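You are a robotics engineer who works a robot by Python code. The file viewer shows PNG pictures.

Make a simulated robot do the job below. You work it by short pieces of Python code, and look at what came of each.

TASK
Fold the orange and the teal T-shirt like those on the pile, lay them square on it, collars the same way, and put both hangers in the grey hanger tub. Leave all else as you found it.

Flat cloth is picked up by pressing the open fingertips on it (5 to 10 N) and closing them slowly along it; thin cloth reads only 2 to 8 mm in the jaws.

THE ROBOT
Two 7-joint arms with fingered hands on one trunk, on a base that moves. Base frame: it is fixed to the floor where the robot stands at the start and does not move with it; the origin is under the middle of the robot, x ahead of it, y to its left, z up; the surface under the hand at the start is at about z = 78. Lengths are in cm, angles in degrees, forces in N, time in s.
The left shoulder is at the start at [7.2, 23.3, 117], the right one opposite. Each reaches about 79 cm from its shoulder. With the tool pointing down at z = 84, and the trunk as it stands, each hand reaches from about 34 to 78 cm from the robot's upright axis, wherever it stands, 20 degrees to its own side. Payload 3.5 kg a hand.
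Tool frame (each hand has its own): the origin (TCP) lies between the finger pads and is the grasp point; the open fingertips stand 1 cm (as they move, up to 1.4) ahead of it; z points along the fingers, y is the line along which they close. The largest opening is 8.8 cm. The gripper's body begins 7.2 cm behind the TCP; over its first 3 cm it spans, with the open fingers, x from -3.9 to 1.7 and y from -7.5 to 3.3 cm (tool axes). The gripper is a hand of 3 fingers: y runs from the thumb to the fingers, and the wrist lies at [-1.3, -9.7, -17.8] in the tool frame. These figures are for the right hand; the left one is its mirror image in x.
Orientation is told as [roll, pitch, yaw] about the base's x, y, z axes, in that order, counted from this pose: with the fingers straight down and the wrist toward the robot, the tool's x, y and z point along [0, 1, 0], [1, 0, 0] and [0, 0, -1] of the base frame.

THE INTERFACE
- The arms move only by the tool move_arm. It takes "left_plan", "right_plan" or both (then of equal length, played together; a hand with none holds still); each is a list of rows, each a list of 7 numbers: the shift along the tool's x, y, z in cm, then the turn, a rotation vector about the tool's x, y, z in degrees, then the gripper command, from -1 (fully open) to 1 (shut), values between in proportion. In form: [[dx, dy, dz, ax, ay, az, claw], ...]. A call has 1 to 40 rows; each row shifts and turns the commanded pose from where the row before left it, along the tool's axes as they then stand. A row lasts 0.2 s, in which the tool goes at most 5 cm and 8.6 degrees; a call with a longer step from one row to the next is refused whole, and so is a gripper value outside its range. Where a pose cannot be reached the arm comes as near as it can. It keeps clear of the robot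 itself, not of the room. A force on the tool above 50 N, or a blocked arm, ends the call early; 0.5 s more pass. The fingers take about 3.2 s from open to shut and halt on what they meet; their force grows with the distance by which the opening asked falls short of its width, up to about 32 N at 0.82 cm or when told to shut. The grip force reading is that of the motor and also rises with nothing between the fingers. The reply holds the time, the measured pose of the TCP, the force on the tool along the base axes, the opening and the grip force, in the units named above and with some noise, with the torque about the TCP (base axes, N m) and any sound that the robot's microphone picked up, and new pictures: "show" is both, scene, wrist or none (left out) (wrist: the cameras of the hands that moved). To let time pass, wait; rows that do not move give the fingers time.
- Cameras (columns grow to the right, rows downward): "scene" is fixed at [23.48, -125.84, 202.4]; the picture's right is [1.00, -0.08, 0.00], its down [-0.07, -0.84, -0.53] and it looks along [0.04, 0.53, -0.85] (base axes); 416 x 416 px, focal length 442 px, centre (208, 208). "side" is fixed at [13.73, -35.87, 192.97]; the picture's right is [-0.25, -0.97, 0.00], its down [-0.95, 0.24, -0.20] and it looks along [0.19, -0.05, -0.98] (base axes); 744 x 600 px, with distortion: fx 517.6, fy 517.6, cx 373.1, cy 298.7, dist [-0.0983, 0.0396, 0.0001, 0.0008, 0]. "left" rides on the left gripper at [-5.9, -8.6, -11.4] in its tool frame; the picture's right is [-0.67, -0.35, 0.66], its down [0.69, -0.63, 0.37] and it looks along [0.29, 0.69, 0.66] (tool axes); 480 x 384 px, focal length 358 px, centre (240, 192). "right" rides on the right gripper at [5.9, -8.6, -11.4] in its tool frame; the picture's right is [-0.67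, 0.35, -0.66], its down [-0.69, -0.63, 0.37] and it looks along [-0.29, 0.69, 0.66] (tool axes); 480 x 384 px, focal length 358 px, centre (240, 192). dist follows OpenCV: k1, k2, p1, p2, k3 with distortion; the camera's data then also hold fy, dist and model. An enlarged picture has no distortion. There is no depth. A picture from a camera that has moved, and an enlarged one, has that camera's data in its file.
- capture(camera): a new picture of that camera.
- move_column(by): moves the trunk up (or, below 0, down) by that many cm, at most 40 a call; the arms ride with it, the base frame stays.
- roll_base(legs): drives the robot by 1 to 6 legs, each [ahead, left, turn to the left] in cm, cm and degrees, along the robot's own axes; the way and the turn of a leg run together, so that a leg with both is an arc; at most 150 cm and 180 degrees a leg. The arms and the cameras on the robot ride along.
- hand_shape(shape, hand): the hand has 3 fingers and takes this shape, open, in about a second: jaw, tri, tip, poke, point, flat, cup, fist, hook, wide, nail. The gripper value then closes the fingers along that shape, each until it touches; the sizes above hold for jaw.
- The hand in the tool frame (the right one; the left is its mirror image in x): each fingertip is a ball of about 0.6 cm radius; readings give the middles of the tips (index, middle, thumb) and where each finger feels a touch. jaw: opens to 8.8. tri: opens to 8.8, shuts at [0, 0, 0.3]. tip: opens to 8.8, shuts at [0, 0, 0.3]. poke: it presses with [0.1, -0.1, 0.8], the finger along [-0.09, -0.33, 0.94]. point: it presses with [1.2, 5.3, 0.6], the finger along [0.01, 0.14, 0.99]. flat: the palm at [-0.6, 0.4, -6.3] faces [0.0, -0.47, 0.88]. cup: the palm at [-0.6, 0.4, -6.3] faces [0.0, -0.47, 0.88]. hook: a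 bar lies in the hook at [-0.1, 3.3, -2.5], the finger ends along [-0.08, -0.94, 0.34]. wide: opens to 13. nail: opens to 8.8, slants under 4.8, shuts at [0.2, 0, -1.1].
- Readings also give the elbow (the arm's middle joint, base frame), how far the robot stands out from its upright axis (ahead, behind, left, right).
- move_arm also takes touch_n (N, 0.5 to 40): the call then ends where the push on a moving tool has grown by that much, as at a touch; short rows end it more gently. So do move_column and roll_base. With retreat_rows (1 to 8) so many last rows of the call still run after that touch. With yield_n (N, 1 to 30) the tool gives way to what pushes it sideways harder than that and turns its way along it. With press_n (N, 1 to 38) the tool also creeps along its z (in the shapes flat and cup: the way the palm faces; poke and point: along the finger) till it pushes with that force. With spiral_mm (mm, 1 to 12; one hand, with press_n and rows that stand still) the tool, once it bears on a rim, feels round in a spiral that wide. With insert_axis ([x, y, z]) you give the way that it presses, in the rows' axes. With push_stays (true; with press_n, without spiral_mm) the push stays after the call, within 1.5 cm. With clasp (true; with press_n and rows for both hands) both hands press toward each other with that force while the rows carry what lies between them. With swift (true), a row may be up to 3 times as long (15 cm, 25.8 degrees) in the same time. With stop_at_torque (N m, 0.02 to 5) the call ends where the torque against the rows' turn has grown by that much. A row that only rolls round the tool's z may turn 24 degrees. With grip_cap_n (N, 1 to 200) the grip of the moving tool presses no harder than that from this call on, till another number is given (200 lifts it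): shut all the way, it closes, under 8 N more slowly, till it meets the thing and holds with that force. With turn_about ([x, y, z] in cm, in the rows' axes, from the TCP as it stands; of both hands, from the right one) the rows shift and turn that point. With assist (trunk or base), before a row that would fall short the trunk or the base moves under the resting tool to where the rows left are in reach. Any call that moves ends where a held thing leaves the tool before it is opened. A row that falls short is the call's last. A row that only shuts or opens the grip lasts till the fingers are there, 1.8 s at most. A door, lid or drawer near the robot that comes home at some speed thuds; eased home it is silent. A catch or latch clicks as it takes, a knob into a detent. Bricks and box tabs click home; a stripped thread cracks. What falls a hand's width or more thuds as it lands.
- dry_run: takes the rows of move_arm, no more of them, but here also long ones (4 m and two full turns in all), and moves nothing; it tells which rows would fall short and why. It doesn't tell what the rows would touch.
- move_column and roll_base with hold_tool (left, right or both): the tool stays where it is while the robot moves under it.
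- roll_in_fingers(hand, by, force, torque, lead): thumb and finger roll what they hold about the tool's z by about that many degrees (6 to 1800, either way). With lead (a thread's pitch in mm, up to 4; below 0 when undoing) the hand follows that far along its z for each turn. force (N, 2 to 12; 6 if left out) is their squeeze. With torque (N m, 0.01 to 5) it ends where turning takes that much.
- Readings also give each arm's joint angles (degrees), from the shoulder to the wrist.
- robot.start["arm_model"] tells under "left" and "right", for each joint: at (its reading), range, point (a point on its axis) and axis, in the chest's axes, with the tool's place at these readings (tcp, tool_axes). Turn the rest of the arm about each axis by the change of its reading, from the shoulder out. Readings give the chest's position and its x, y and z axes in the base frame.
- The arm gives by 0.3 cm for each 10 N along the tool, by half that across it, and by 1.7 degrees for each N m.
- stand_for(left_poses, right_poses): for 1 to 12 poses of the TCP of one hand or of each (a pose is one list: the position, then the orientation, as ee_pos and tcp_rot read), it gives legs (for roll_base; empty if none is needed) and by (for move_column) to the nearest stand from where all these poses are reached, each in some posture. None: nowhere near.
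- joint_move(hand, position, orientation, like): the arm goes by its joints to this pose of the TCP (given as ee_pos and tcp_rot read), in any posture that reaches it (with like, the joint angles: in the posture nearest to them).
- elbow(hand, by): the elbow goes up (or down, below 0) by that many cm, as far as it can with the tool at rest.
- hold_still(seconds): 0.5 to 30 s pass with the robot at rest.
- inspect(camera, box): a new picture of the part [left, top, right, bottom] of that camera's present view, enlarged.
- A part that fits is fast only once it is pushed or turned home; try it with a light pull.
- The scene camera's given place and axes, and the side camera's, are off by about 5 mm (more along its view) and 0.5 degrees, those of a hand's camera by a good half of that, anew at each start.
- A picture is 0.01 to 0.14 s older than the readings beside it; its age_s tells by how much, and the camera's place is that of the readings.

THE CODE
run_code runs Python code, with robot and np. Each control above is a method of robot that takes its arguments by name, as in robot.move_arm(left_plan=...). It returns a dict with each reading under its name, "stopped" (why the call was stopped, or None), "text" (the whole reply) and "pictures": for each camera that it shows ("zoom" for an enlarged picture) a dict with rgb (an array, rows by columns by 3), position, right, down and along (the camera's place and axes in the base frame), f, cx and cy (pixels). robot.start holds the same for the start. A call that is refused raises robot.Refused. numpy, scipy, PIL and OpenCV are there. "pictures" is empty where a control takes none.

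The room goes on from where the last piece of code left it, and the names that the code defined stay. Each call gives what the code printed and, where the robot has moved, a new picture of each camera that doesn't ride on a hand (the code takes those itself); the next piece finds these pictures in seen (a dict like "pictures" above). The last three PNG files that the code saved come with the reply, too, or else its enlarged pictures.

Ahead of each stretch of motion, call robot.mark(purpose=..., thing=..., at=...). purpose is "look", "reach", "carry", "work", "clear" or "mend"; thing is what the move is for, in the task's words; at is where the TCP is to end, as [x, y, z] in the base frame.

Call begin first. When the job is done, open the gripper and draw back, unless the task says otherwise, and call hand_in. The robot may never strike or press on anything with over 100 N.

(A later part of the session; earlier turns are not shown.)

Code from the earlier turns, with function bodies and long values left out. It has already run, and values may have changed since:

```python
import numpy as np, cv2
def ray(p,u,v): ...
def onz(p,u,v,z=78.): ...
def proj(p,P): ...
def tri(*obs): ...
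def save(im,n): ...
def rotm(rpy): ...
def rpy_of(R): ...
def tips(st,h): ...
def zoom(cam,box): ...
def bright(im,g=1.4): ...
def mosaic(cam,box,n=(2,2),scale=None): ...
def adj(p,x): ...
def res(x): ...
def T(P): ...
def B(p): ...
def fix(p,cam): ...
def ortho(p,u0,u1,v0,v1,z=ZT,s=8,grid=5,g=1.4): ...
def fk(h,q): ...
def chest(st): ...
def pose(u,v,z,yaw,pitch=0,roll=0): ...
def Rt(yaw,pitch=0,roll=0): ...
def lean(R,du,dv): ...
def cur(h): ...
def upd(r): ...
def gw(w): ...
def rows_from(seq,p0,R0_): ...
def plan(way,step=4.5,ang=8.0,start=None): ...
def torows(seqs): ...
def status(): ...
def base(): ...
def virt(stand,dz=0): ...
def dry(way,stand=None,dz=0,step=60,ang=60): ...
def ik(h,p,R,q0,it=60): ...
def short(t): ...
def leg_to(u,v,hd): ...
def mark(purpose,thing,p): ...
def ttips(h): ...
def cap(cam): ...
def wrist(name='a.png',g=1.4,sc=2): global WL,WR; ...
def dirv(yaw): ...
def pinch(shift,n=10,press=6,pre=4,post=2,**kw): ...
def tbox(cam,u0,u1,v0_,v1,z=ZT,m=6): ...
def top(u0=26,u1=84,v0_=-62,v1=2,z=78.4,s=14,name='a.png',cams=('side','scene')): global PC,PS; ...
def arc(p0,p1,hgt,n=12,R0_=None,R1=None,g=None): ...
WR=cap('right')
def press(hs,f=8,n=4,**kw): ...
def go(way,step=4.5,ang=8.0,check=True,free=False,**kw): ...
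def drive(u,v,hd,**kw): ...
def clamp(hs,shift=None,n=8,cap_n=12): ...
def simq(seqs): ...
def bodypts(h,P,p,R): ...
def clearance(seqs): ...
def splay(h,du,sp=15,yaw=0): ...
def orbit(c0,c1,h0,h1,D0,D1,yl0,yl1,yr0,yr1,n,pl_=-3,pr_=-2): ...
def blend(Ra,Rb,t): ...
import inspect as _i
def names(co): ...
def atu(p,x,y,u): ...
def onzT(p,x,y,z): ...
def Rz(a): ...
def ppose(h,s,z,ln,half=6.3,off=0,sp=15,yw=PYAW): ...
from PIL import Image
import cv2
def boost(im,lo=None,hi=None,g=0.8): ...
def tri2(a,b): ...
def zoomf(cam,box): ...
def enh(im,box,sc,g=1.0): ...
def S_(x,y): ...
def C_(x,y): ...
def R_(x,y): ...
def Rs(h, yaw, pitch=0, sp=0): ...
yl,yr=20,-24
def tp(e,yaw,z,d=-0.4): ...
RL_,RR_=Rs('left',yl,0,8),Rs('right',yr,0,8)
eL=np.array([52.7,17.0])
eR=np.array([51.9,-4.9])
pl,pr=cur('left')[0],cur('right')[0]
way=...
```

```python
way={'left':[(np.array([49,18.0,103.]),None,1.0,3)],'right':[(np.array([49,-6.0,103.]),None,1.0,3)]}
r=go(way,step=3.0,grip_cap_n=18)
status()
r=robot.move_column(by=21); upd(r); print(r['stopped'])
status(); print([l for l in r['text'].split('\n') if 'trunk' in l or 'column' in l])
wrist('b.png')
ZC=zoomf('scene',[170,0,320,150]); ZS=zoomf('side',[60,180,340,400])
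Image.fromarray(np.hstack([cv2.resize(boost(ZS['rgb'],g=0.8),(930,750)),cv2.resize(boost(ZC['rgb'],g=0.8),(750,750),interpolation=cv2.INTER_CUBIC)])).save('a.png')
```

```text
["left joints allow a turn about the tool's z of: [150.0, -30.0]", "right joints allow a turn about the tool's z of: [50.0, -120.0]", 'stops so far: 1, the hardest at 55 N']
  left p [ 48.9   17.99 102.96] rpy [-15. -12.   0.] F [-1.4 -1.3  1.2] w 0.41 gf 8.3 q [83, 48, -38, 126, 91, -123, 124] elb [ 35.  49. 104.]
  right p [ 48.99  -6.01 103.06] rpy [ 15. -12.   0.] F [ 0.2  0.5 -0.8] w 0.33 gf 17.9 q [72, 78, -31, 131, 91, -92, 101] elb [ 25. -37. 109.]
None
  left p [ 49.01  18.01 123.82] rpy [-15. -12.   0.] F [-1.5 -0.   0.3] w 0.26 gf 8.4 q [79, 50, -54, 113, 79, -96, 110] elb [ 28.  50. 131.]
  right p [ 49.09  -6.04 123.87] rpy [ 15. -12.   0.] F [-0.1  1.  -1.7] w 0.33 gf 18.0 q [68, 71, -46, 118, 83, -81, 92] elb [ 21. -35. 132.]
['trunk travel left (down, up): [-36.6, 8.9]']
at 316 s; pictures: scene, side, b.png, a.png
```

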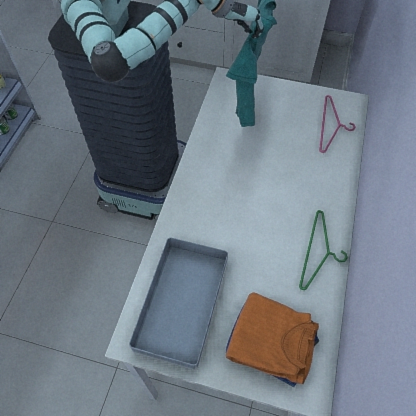

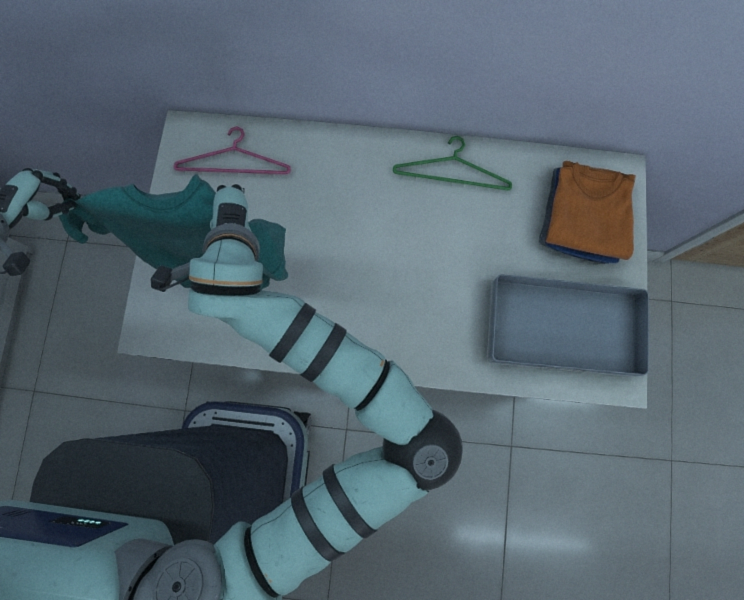

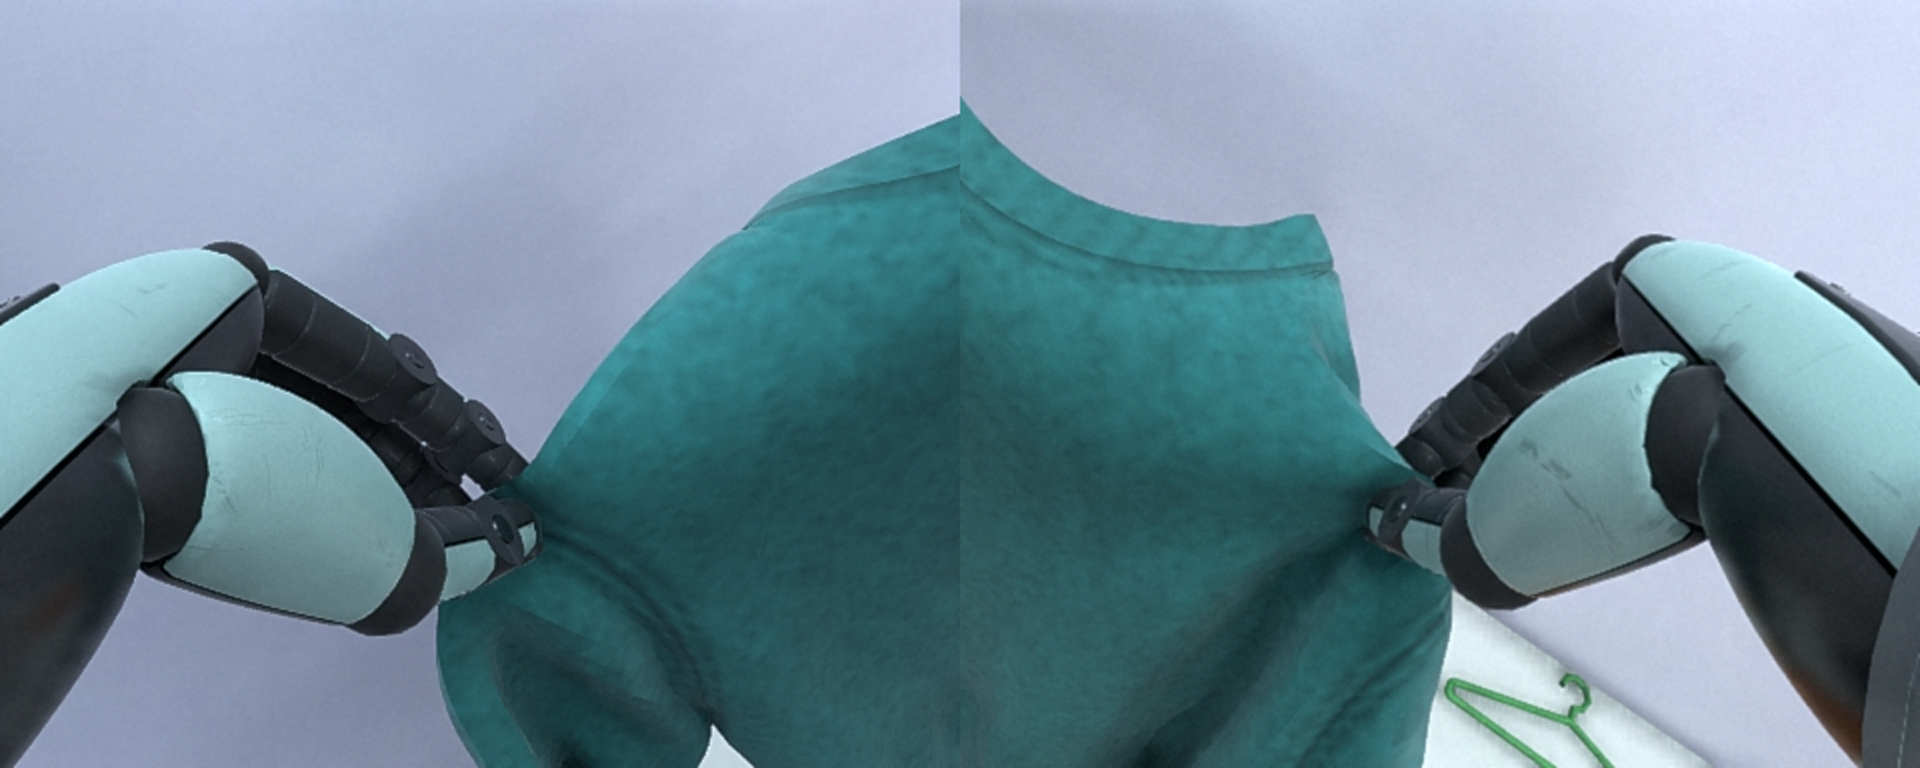

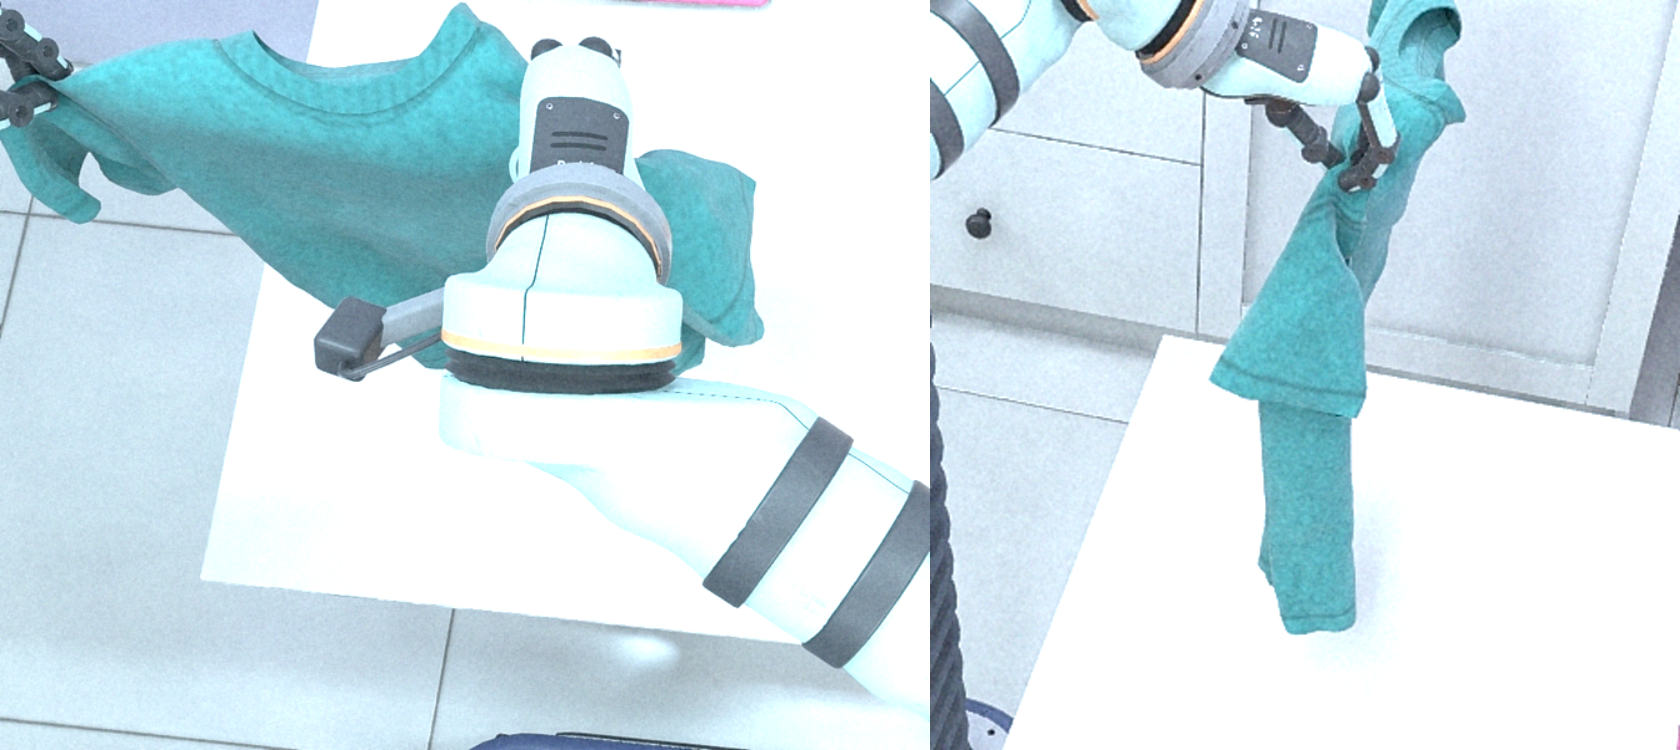

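```python
def atv(p,x,y,v):
    a=onzT(p,x,y,70.); b=onzT(p,x,y,130.)
    t=(v-a[1])/(b[1]-a[1]); return a+t*(b-a)
for v_ in (-5,-7,-9): print(np.round(atv(*C_(1290,632),v_),1),np.round(atv(*C_(1352,625),v_),1))
CV=-19.0
def layway(pts,cv=CV):
    return {'left':[(np.array([u,cv+13.4,z]),splay('left',ln,15),None) for u,z,ln in pts],'right':[(np.array([u,cv-10.6,z]),splay('right',ln,15),None) for u,z,ln in pts]}
for bu in (-8,-12,-15):
  for l0,l1 in ((35,45),(45,55),(55,60)):
    w=layway([(74,121,l0),(72,115,l0),(55,97,l0),(33,80.6,l1)])
    print(bu,l0,l1,short(dry(w,stand=(bu,-19,0),step=10,ang=20))[:250])
```

```text
[48.4 -5.  85.1] [52.7 -5.  87.1]
[48.7 -7.  87.3] [52.9 -7.  89.3]
[49.1 -9.  89.6] [53.2 -9.  91.5]
-8 35 45 left hand would fall short: row 4, 5, 6 (row 4: the arm is stretched; short by 2.0 cm and 1.0 degrees; another posture of the arm reaches the last pose; with assist the robot looks for a place from which the rows are in reach) | right hand would fall
-8 45 55 left hand would fall short: row 4 (row 4: the arm is stretched; short by 0.9 cm and 1.0 degrees; another posture of the arm reaches the last pose; with assist the robot looks for a place from which the rows are in reach) | right hand would fall short
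-8 55 60 left hand would fall short: row 4 (row 4: the arm is stretched; short by 0.6 cm and 1.0 degrees; another posture of the arm reaches the last pose; with assist the robot looks for a place from which the rows are in reach) | right hand would fall short
-12 35 45 left hand would fall short: row 4, 5, 6 (row 4: the arm is stretched; short by 6.7 cm and 4.0 degrees; another posture of the arm reaches the last pose; with assist the robot looks for a place from which the rows are in reach) | right hand would fall
-12 45 55 left hand would fall short: row 4, 5, 6 (row 4: the arm is stretched; short by 5.4 cm and 5.0 degrees; another posture of the arm reaches the last pose; with assist the robot looks for a place from which the rows are in reach) | right hand would fall
-12 55 60 left hand would fall short: row 4, 5, 6 (row 4: the arm is stretched; short by 4.8 cm and 5.0 degrees; another posture of the arm reaches the last pose; with assist the robot looks for a place from which the rows are in reach) | right hand would fall
-15 35 45 left hand would fall short: row 3, 4, 5, 6, 7 (row 3: the arm is stretched; short by 0.5 cm and 0.0 degrees; another posture of the arm reaches the last pose; with assist the robot looks for a place from which the rows are in reach) | right hand woul
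-15 45 55 left hand would fall short: row 4, 5, 6, 7 (row 4: the arm is stretched; short by 8.9 cm and 7.0 degrees; another posture of the arm reaches the last pose; with assist the robot looks for a place from which the rows are in reach) | right hand would f
-15 55 60 left hand would fall short: row 4, 5, 6, 7 (row 4: the arm is stretched; short by 8.0 cm and 9.0 degrees; another posture of the arm reaches the last pose; with assist the robot looks for a place from which the rows are in reach) | right hand would f
at 316 s; pictures: scene, side
```

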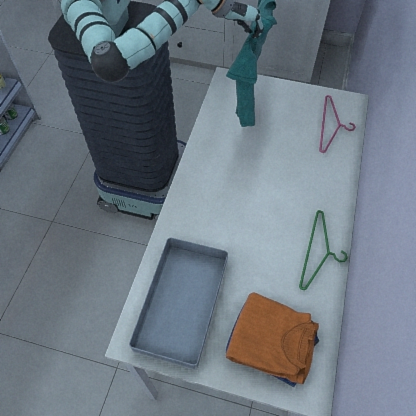

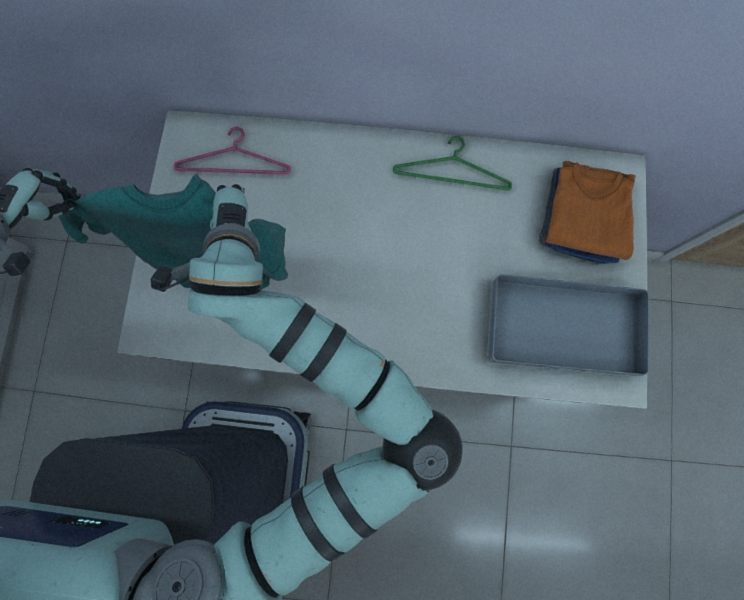

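```python
for bu in (-5,-7):
  for l0,l1 in ((35,30),(45,45),(45,60)):
    w=layway([(72.5,120,l0),(72,115.5,l0),(55,98,l0),(43,87,(l0+l1)/2),(34,80.6,l1)])
    t=dry(w,stand=(bu,-19,0),step=8,ang=16)
    print(bu,l0,l1,short(t)[:600])
```

```text
-5 35 30 every row is in reach
-5 45 45 every row is in reach
-5 45 60 right hand would fall short: row 14 (row 14: the arm would meet the robot's body; short by 0.3 cm and 0.0 degrees; another posture of the arm reaches the last pose; with assist the robot looks for a place from which the rows are in reach)
-7 35 30 every row is in reach
-7 45 45 every row is in reach
-7 45 60 every row is in reach
at 316 s; pictures: scene, side
```

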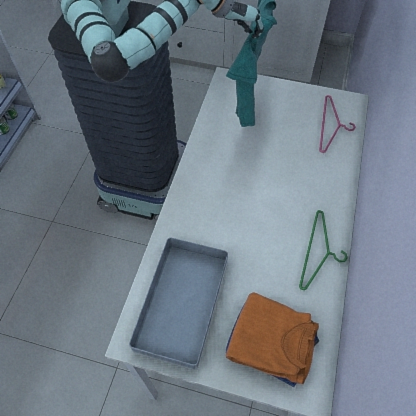

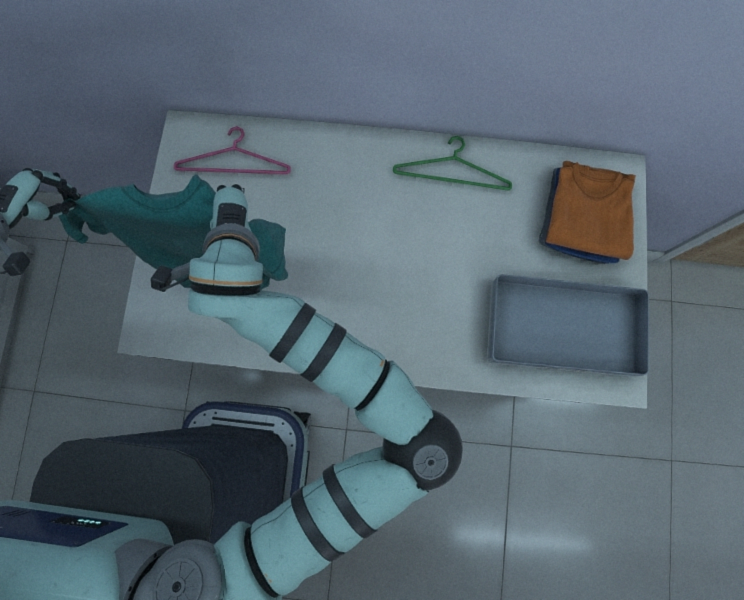

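```python
mark('carry','teal T-shirt',np.array([34,-18,80.6]))
r=drive(-7,-19,0)
assert not r['stopped']
status()
way=layway([(60,122,24),(72,119.5,36)])
r=go(way,step=2.5,ang=6)
status()
wrist('b.png')
ZC=zoomf('scene',[240,30,416,250]); ZS=zoomf('side',[200,0,520,260])
Image.fromarray(np.hstack([cv2.resize(boost(ZS['rgb'],g=0.9),(930,750)),cv2.resize(boost(ZC['rgb'],g=0.9),(750,750),interpolation=cv2.INTER_CUBIC)])).save('a.png')
```

```text
drive [ -4.7 -30.9  -0.3] None [ -6.8  -19.32  -0.29]
  left p [ 44.34 -13.7  124.01] rpy [-15. -12.   0.] F [-1.1 -1.5  1.4] w 0.26 gf 8.2 q [79, 50, -54, 113, 80, -96, 110] elb [ 23.  19. 131.]
  right p [ 44.22 -37.67 123.99] rpy [ 15. -12.  -0.] F [-0.9 -1.  -1. ] w 0.33 gf 17.7 q [69, 71, -46, 118, 84, -81, 92] elb [ 16. -66. 132.]
   ["left joints allow a turn about the tool's z of: [0.0, -50.0]", "right joints allow a turn about the tool's z of: [40.0, 0.0]", 'stops so far: 1, the hardest at 55 N']
  left p [ 71.97  -5.39 119.49] rpy [-15. -36.   0.] F [-0.6 -1.8  0. ] w 0.0 gf 8.1 q [78, 29, -53, 40, 49, -25, 49] elb [ 26.   9. 127.]
  right p [ 72.01 -29.59 119.63] rpy [ 15. -36.  -0.] F [-1.3  0.4  0.5] w 0.33 gf 18.0 q [81, 24, -54, 36, 44, -26, 54] elb [ 27. -45. 127.]
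at 323 s; pictures: scene, side, b.png, a.png
```

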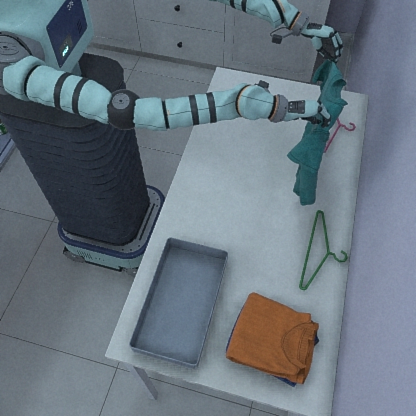

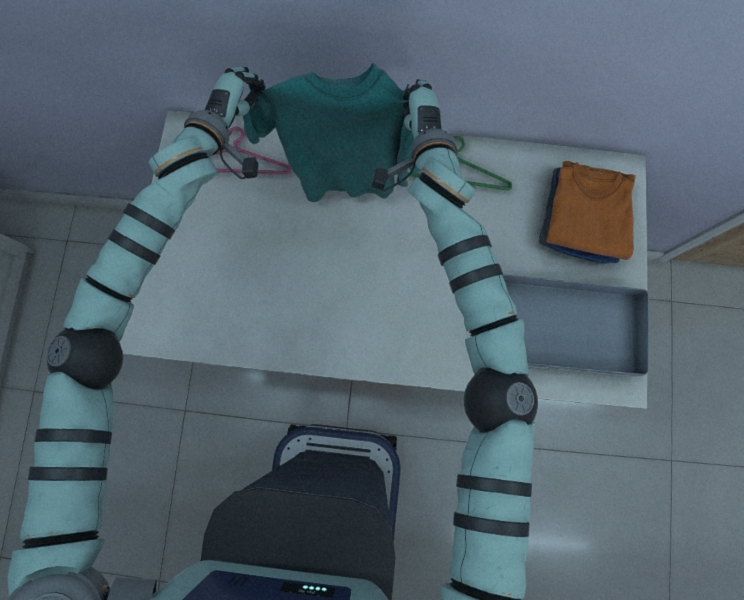

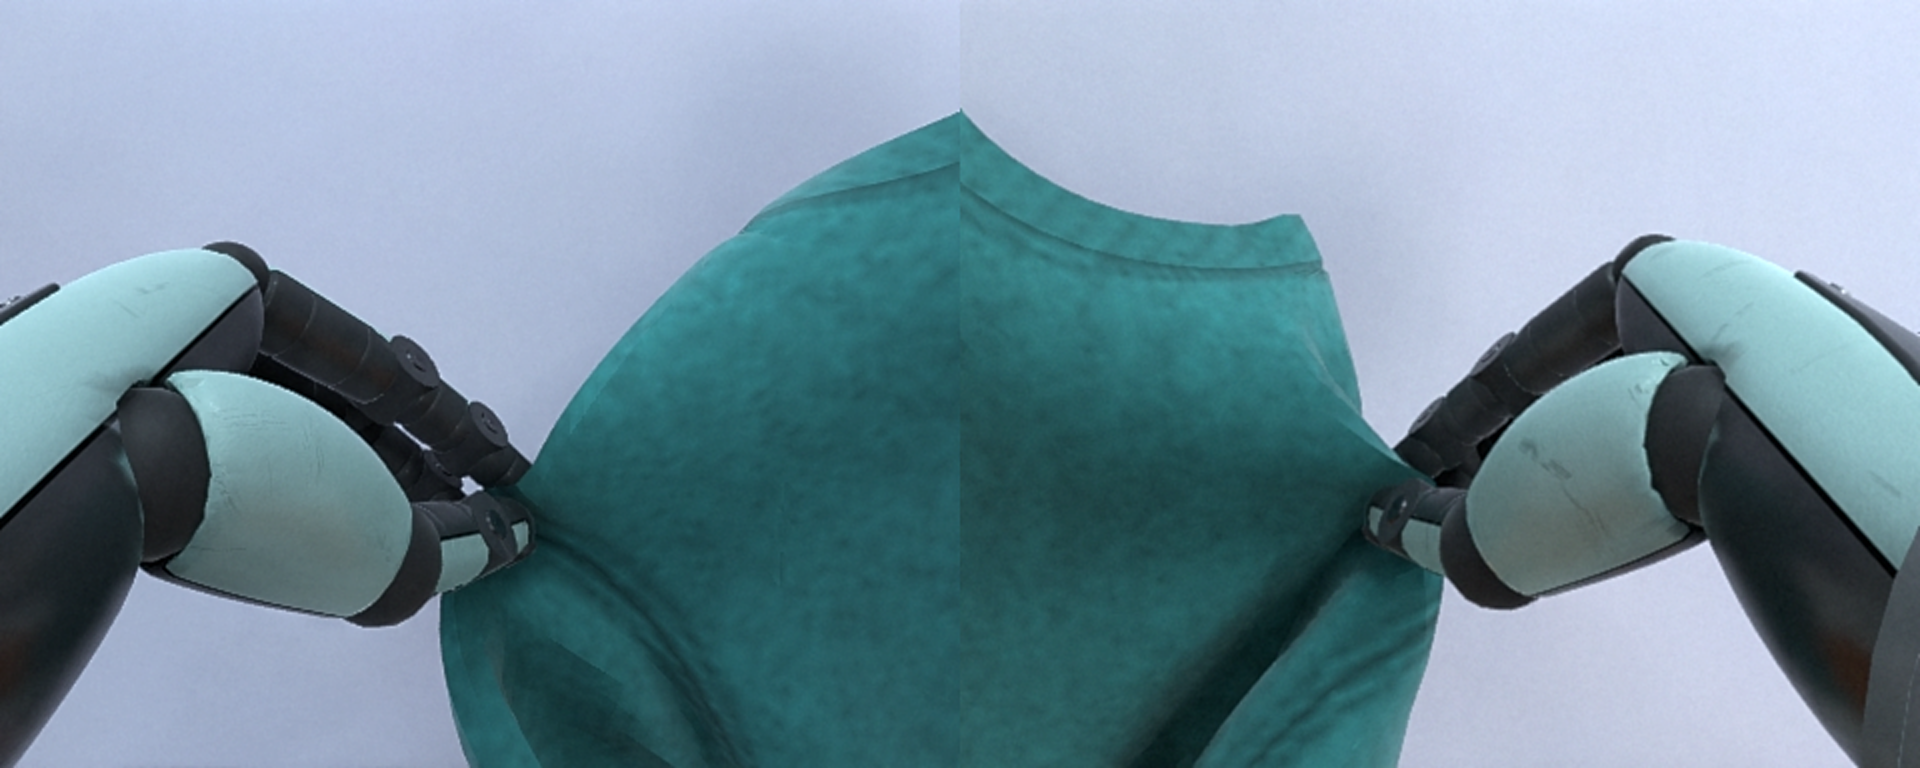

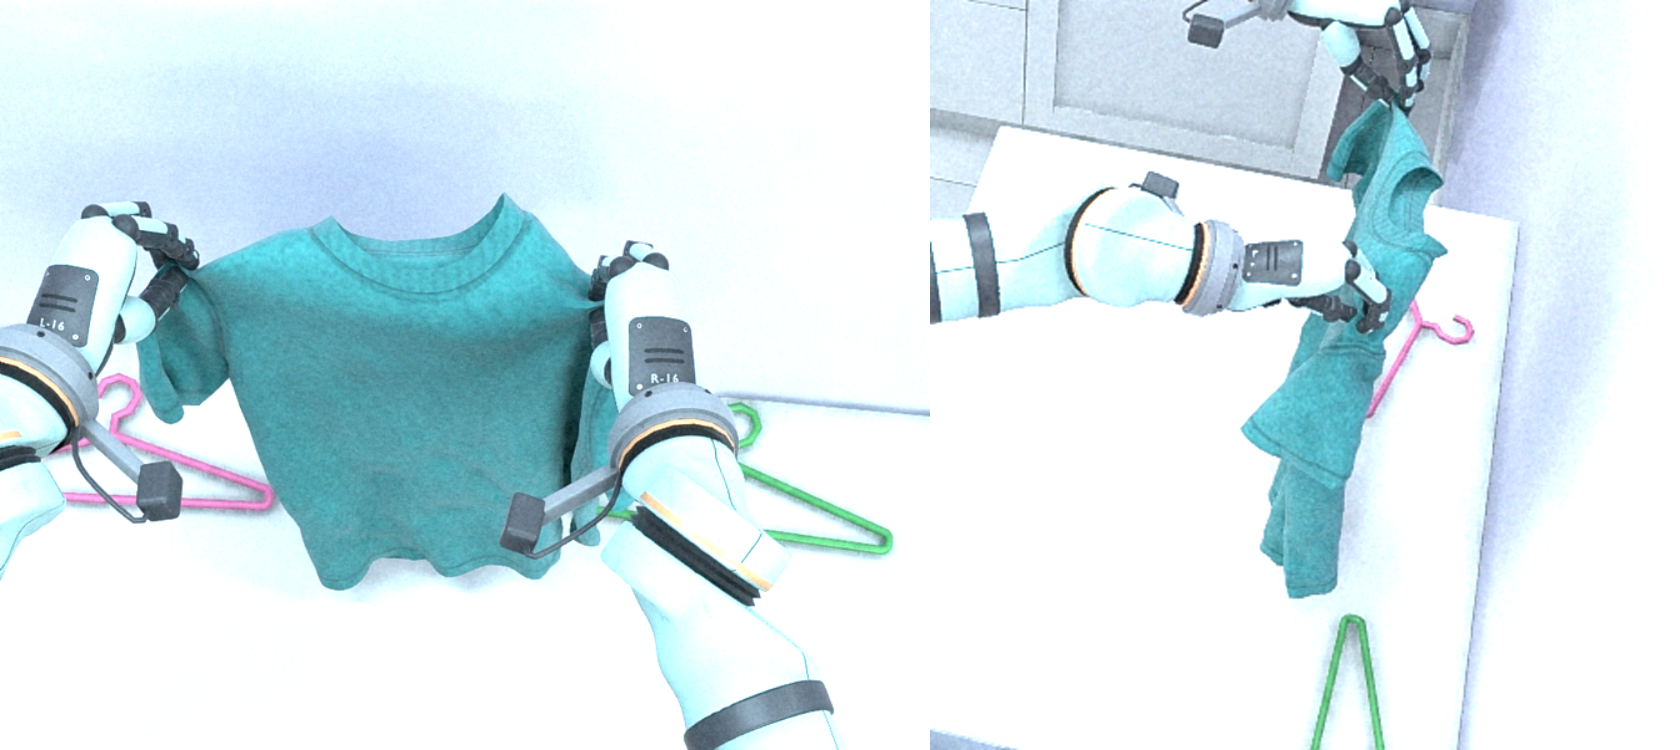

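```python
way=layway([(71.8,115.3,38),(68.5,112.3,40),(55.5,100,45),(44.5,89.5,52),(38,84,57)])
r=go(way,step=3.0,ang=6,free=True)
status()
top(24,82,-50,12,78.4,9,'a.png')
wrist('b.png')
```

```text
["left joints allow a turn about the tool's z of: [250.0, 0.0]", "right joints allow a turn about the tool's z of: [60.0, -260.0]", 'stops so far: 1, the hardest at 55 N']
  left p [37.98 -5.6  84.03] rpy [-15. -57.   0.] F [ 0.1 -1.7  1.4] w 0.0 gf 7.8 q [-7, -7, -1, 74, -39, 35, 20] elb [-7.  1. 99.]
  right p [ 38.01 -29.52  83.95] rpy [ 15. -57.   0.] F [-3.   0.1 -0.1] w 0.33 gf 17.6 q [5, 17, -44, 73, -107, -47, 161] elb [ -1. -50. 100.]
at 330 s; pictures: scene, side, a.png, b.png
```

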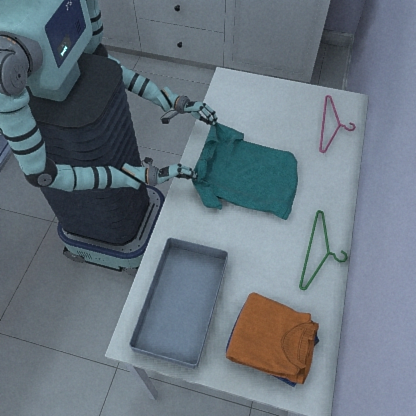

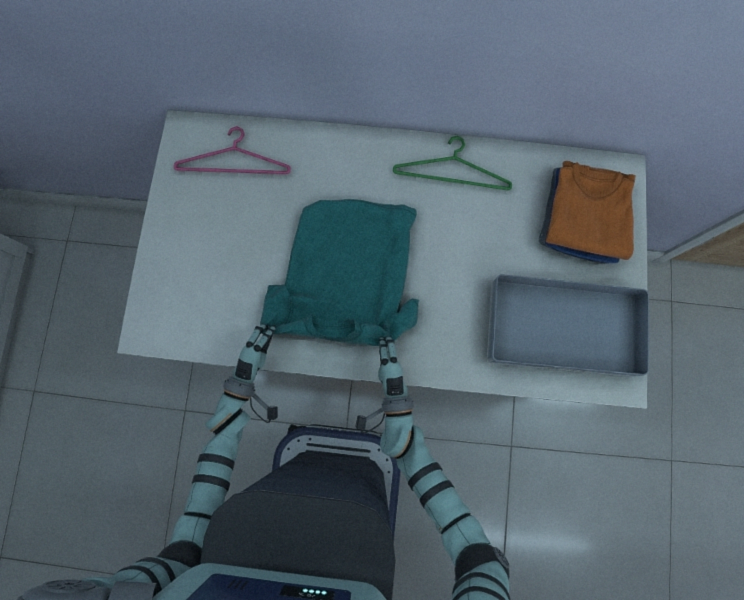

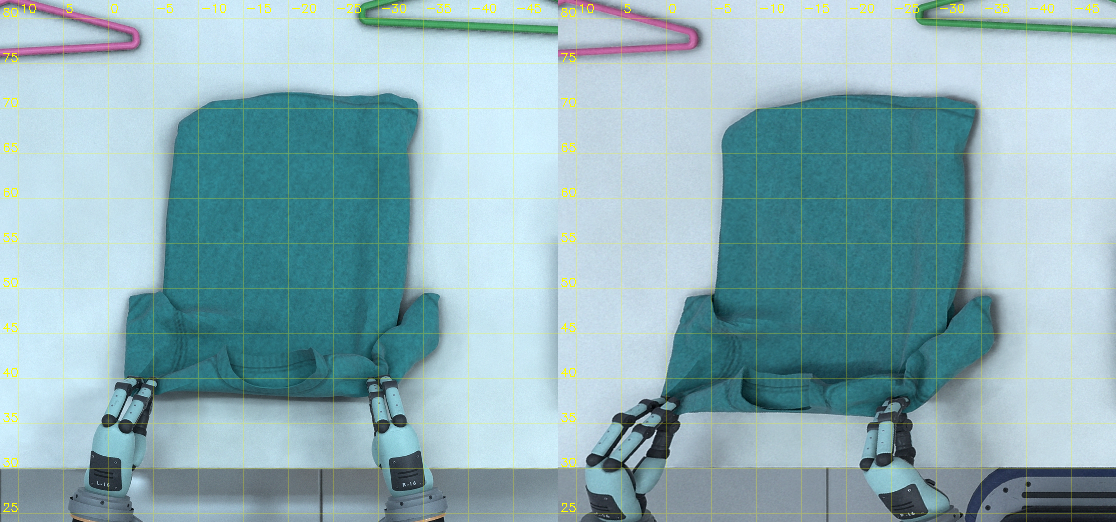

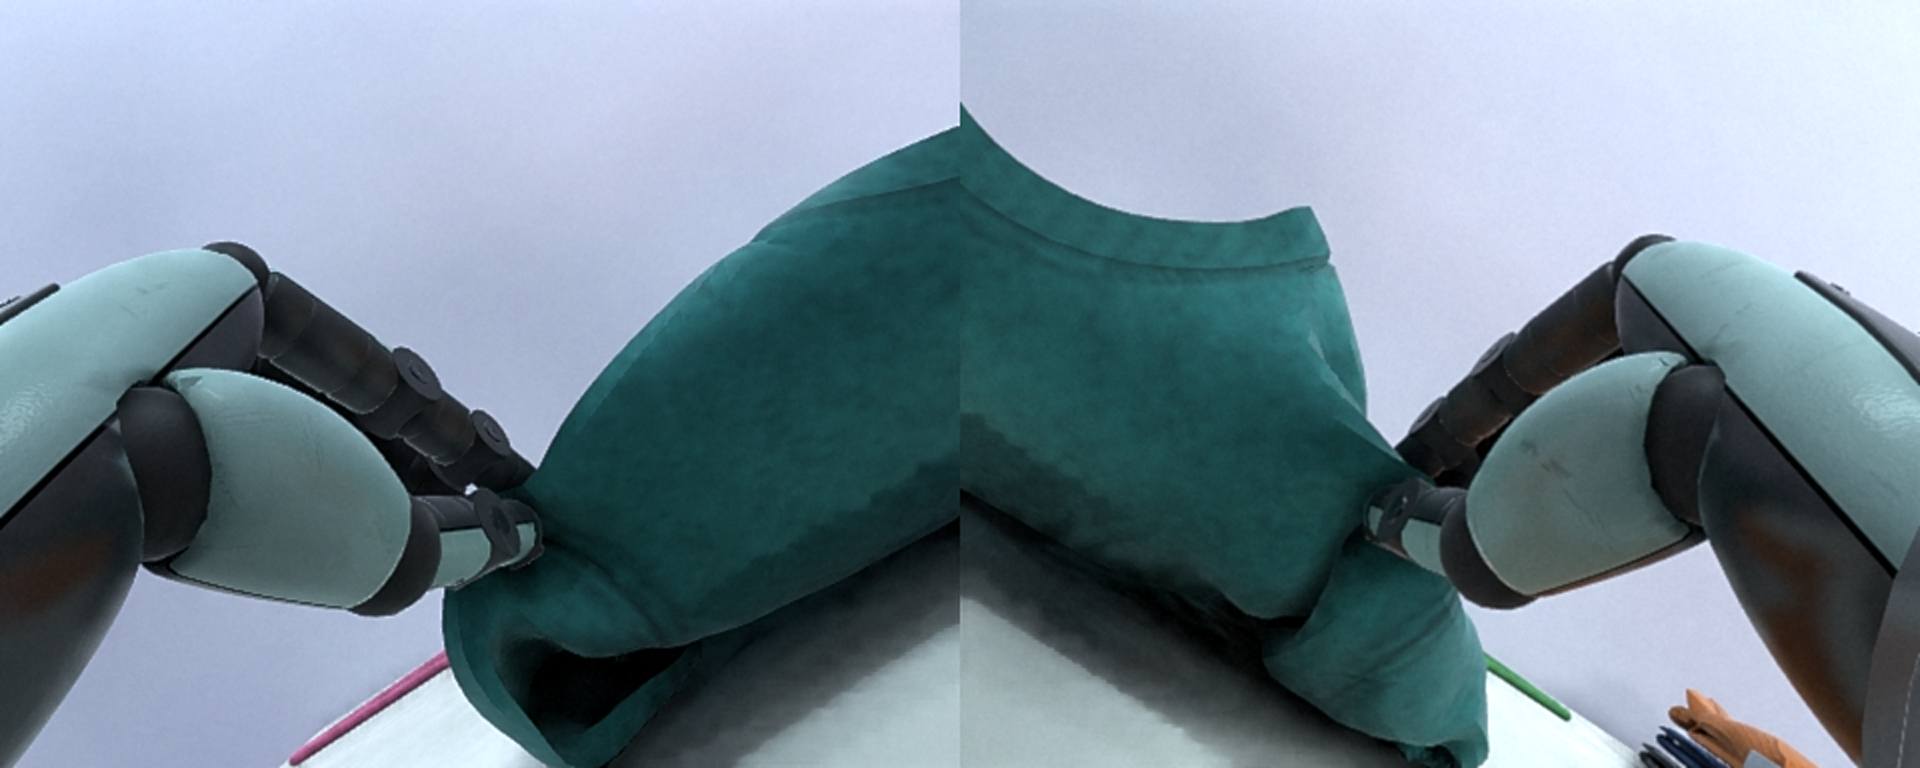

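```python
way=layway([(35.3,81.6,59),(33.2,80.3,60)])
print(short(dry(way,step=1.5,ang=6)))
r=go(way,step=1.5,ang=6,free=True)
status()
top(24,82,-50,12,78.4,9,'a.png')
wrist('b.png')
```

```text
every row is in reach
   ["left joints allow a turn about the tool's z of: [120.0, -10.0]", "right joints allow a turn about the tool's z of: [0.0, -160.0]", 'stops so far: 1, the hardest at 55 N']
  left p [33.14 -5.58 80.32] rpy [-15. -60.   0.] F [ 0.3 -1.1  2.3] w 0.0 gf 7.6 q [-10, -4, -5, 65, -30, 50, 3] elb [-8.  2. 99.]
  right p [ 33.19 -29.64  80.31] rpy [ 15. -60.  -0.] F [-3.9  2.1 -0.8] w 0.33 gf 17.6 q [3, 16, -50, 64, -109, -62, 172] elb [ -2. -49. 100.]
at 332 s; pictures: scene, side, a.png, b.png
```

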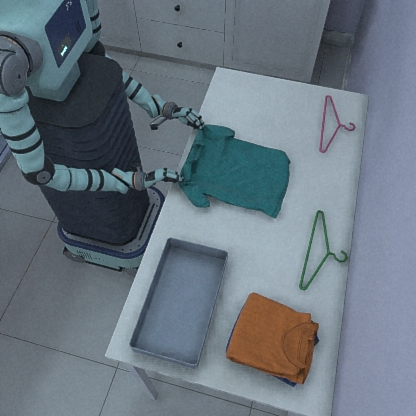

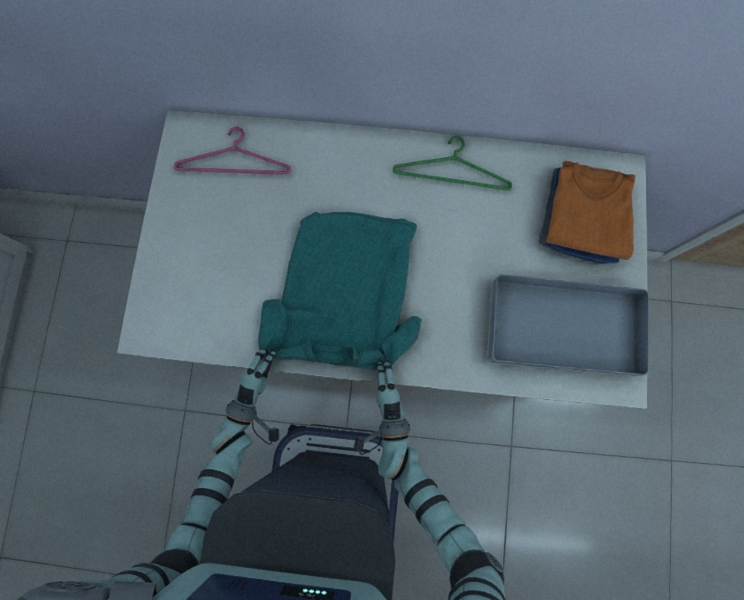

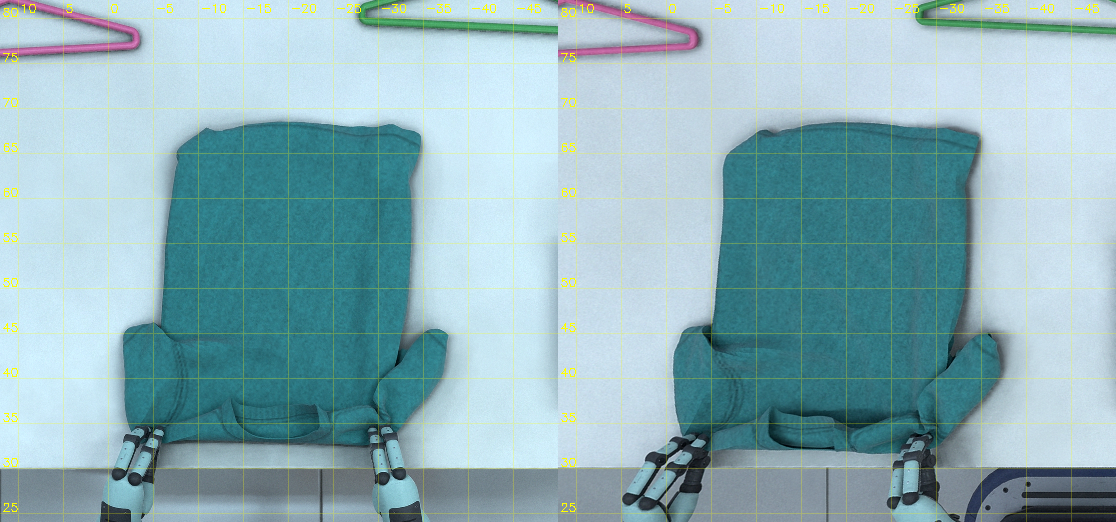

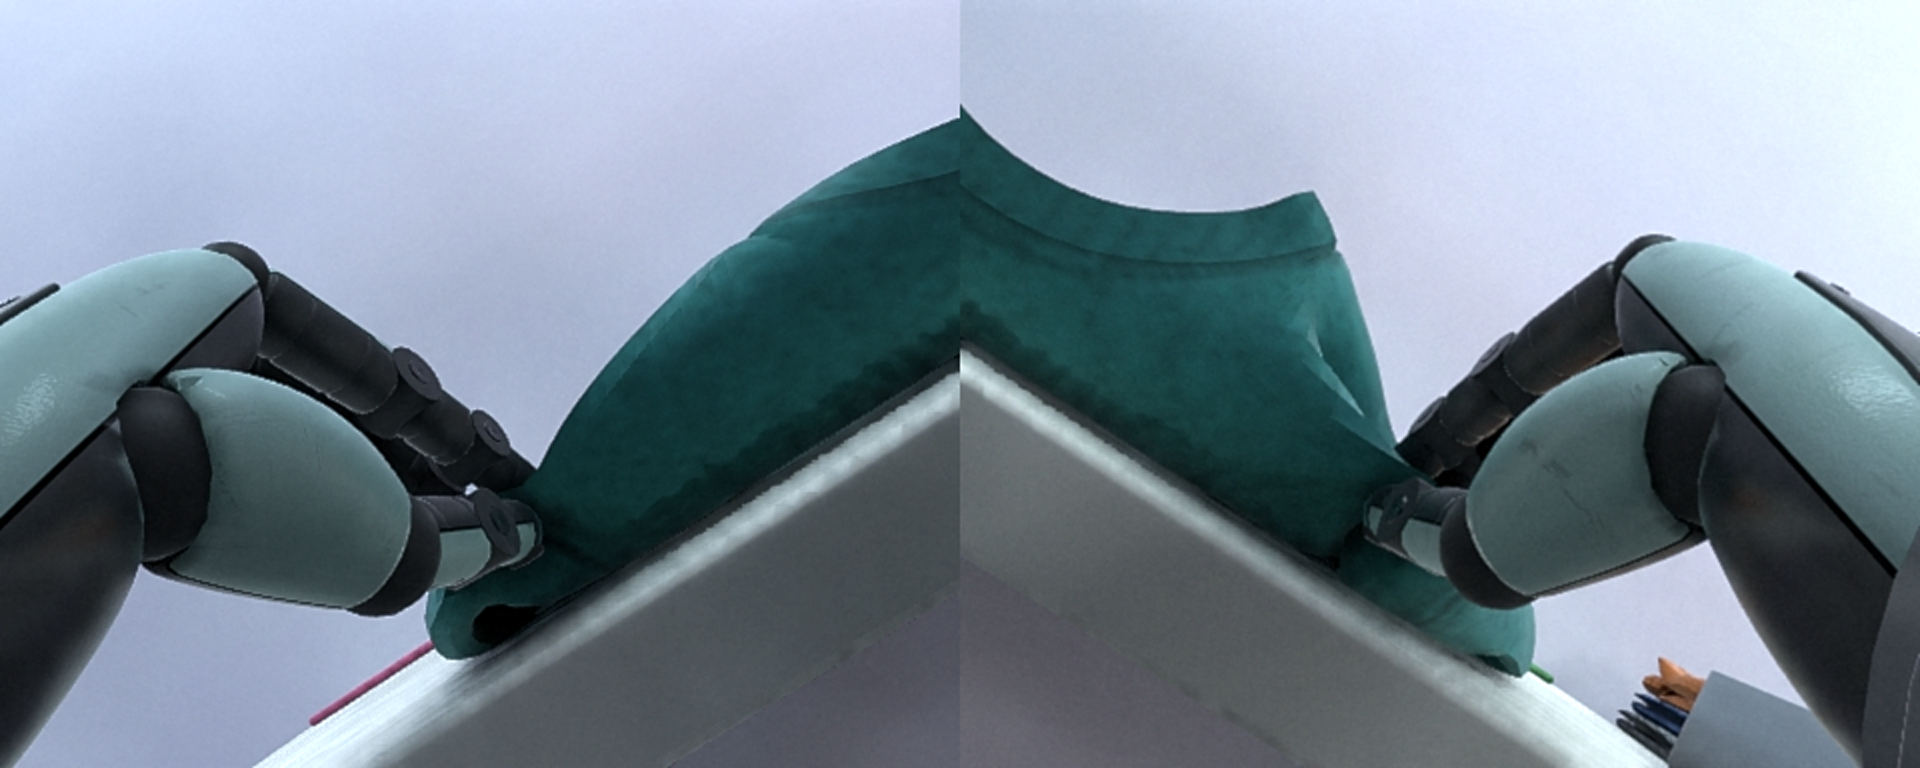

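```python
def topg(u0,u1,v0,v1,z=78.5,s=16,name='a.png',cam='side',g=0.8):
    p=zoomf(cam,tbox(cam,u0,u1,v0,v1,z=z,m=3))
    q=dict(p); q['rgb']=boost(p['rgb'],g=g)
    im=ortho(q,u0,u1,v0,v1,z,s,5,1.0)
    save(im,name) if not isinstance(im,np.ndarray) else Image.fromarray(im).save(name)
    return p
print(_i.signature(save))
ZS=topg(28,73,-42,3,s=20,name='a.png')
ZC=zoomf('scene',tbox('scene',30,72,-40,2,z=79,m=2))
Image.fromarray(cv2.resize(boost(ZC['rgb'],g=0.9),None,fx=2.4,fy=2.4,interpolation=cv2.INTER_CUBIC)).save('b.png')
```

```text
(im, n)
at 332 s; pictures: a.png, b.png
```

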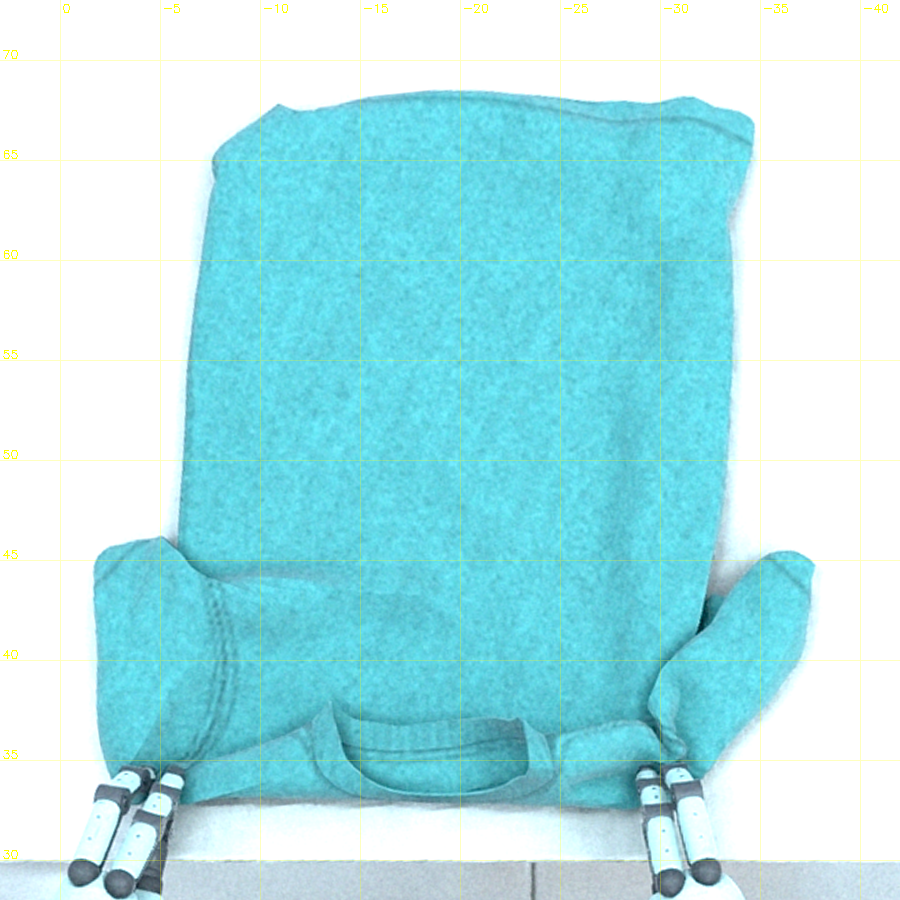

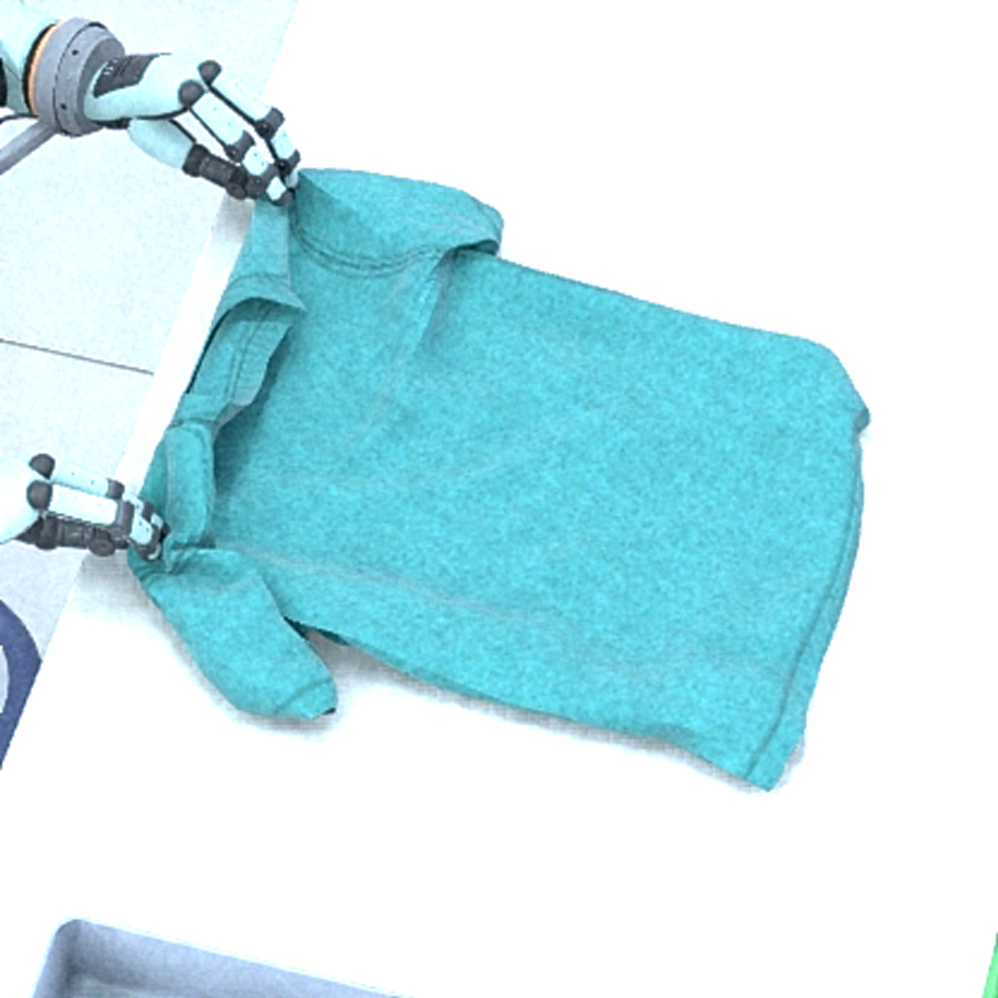

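```python
mark('clear','teal T-shirt',np.array([30,-18,85]))
pl,pr=cur('left')[0],cur('right')[0]
way={'left':[(pl+[-0.3,0,0.5],None,gw(1.8),4),(pl+[-2.8,0.5,1.2],splay('left',55,15),gw(2.4),3),(np.array([31,-3,86.]),splay('left',35,10),gw(2.8),3)],
     'right':[(pr+[-0.3,0,0.5],None,gw(1.8),4),(pr+[-2.8,-0.5,1.2],splay('right',55,15),gw(2.4),3),(np.array([31,-33,86.]),splay('right',35,10),gw(2.8),3)]}
print(short(dry(way,step=2,ang=7)))
r=go(way,step=2,ang=7)
status()
ZS=topg(24,73,-44,5,s=18,name='a.png')
wrist('b.png')
```

```text
every row is in reach
   ["left joints allow a turn about the tool's z of: [160.0, -10.0]", "right joints allow a turn about the tool's z of: [30.0, -160.0]", 'stops so far: 1, the hardest at 55 N']
  left p [31.07 -2.95 86.  ] rpy [-10. -35.   0.] F [-0.6 -0.4  1. ] w 2.59 gf 0.1 q [-21, 6, -16, 107, -9, -14, 25] elb [-15.   7. 100.]
  right p [ 30.99 -32.93  85.95] rpy [ 10. -35.   0.] F [-1.5 -2.2 -0.7] w 2.66 gf 0.1 q [-12, 21, -35, 106, -47, -32, 87] elb [-10. -53. 101.]
at 335 s; pictures: scene, side, a.png, b.png
```

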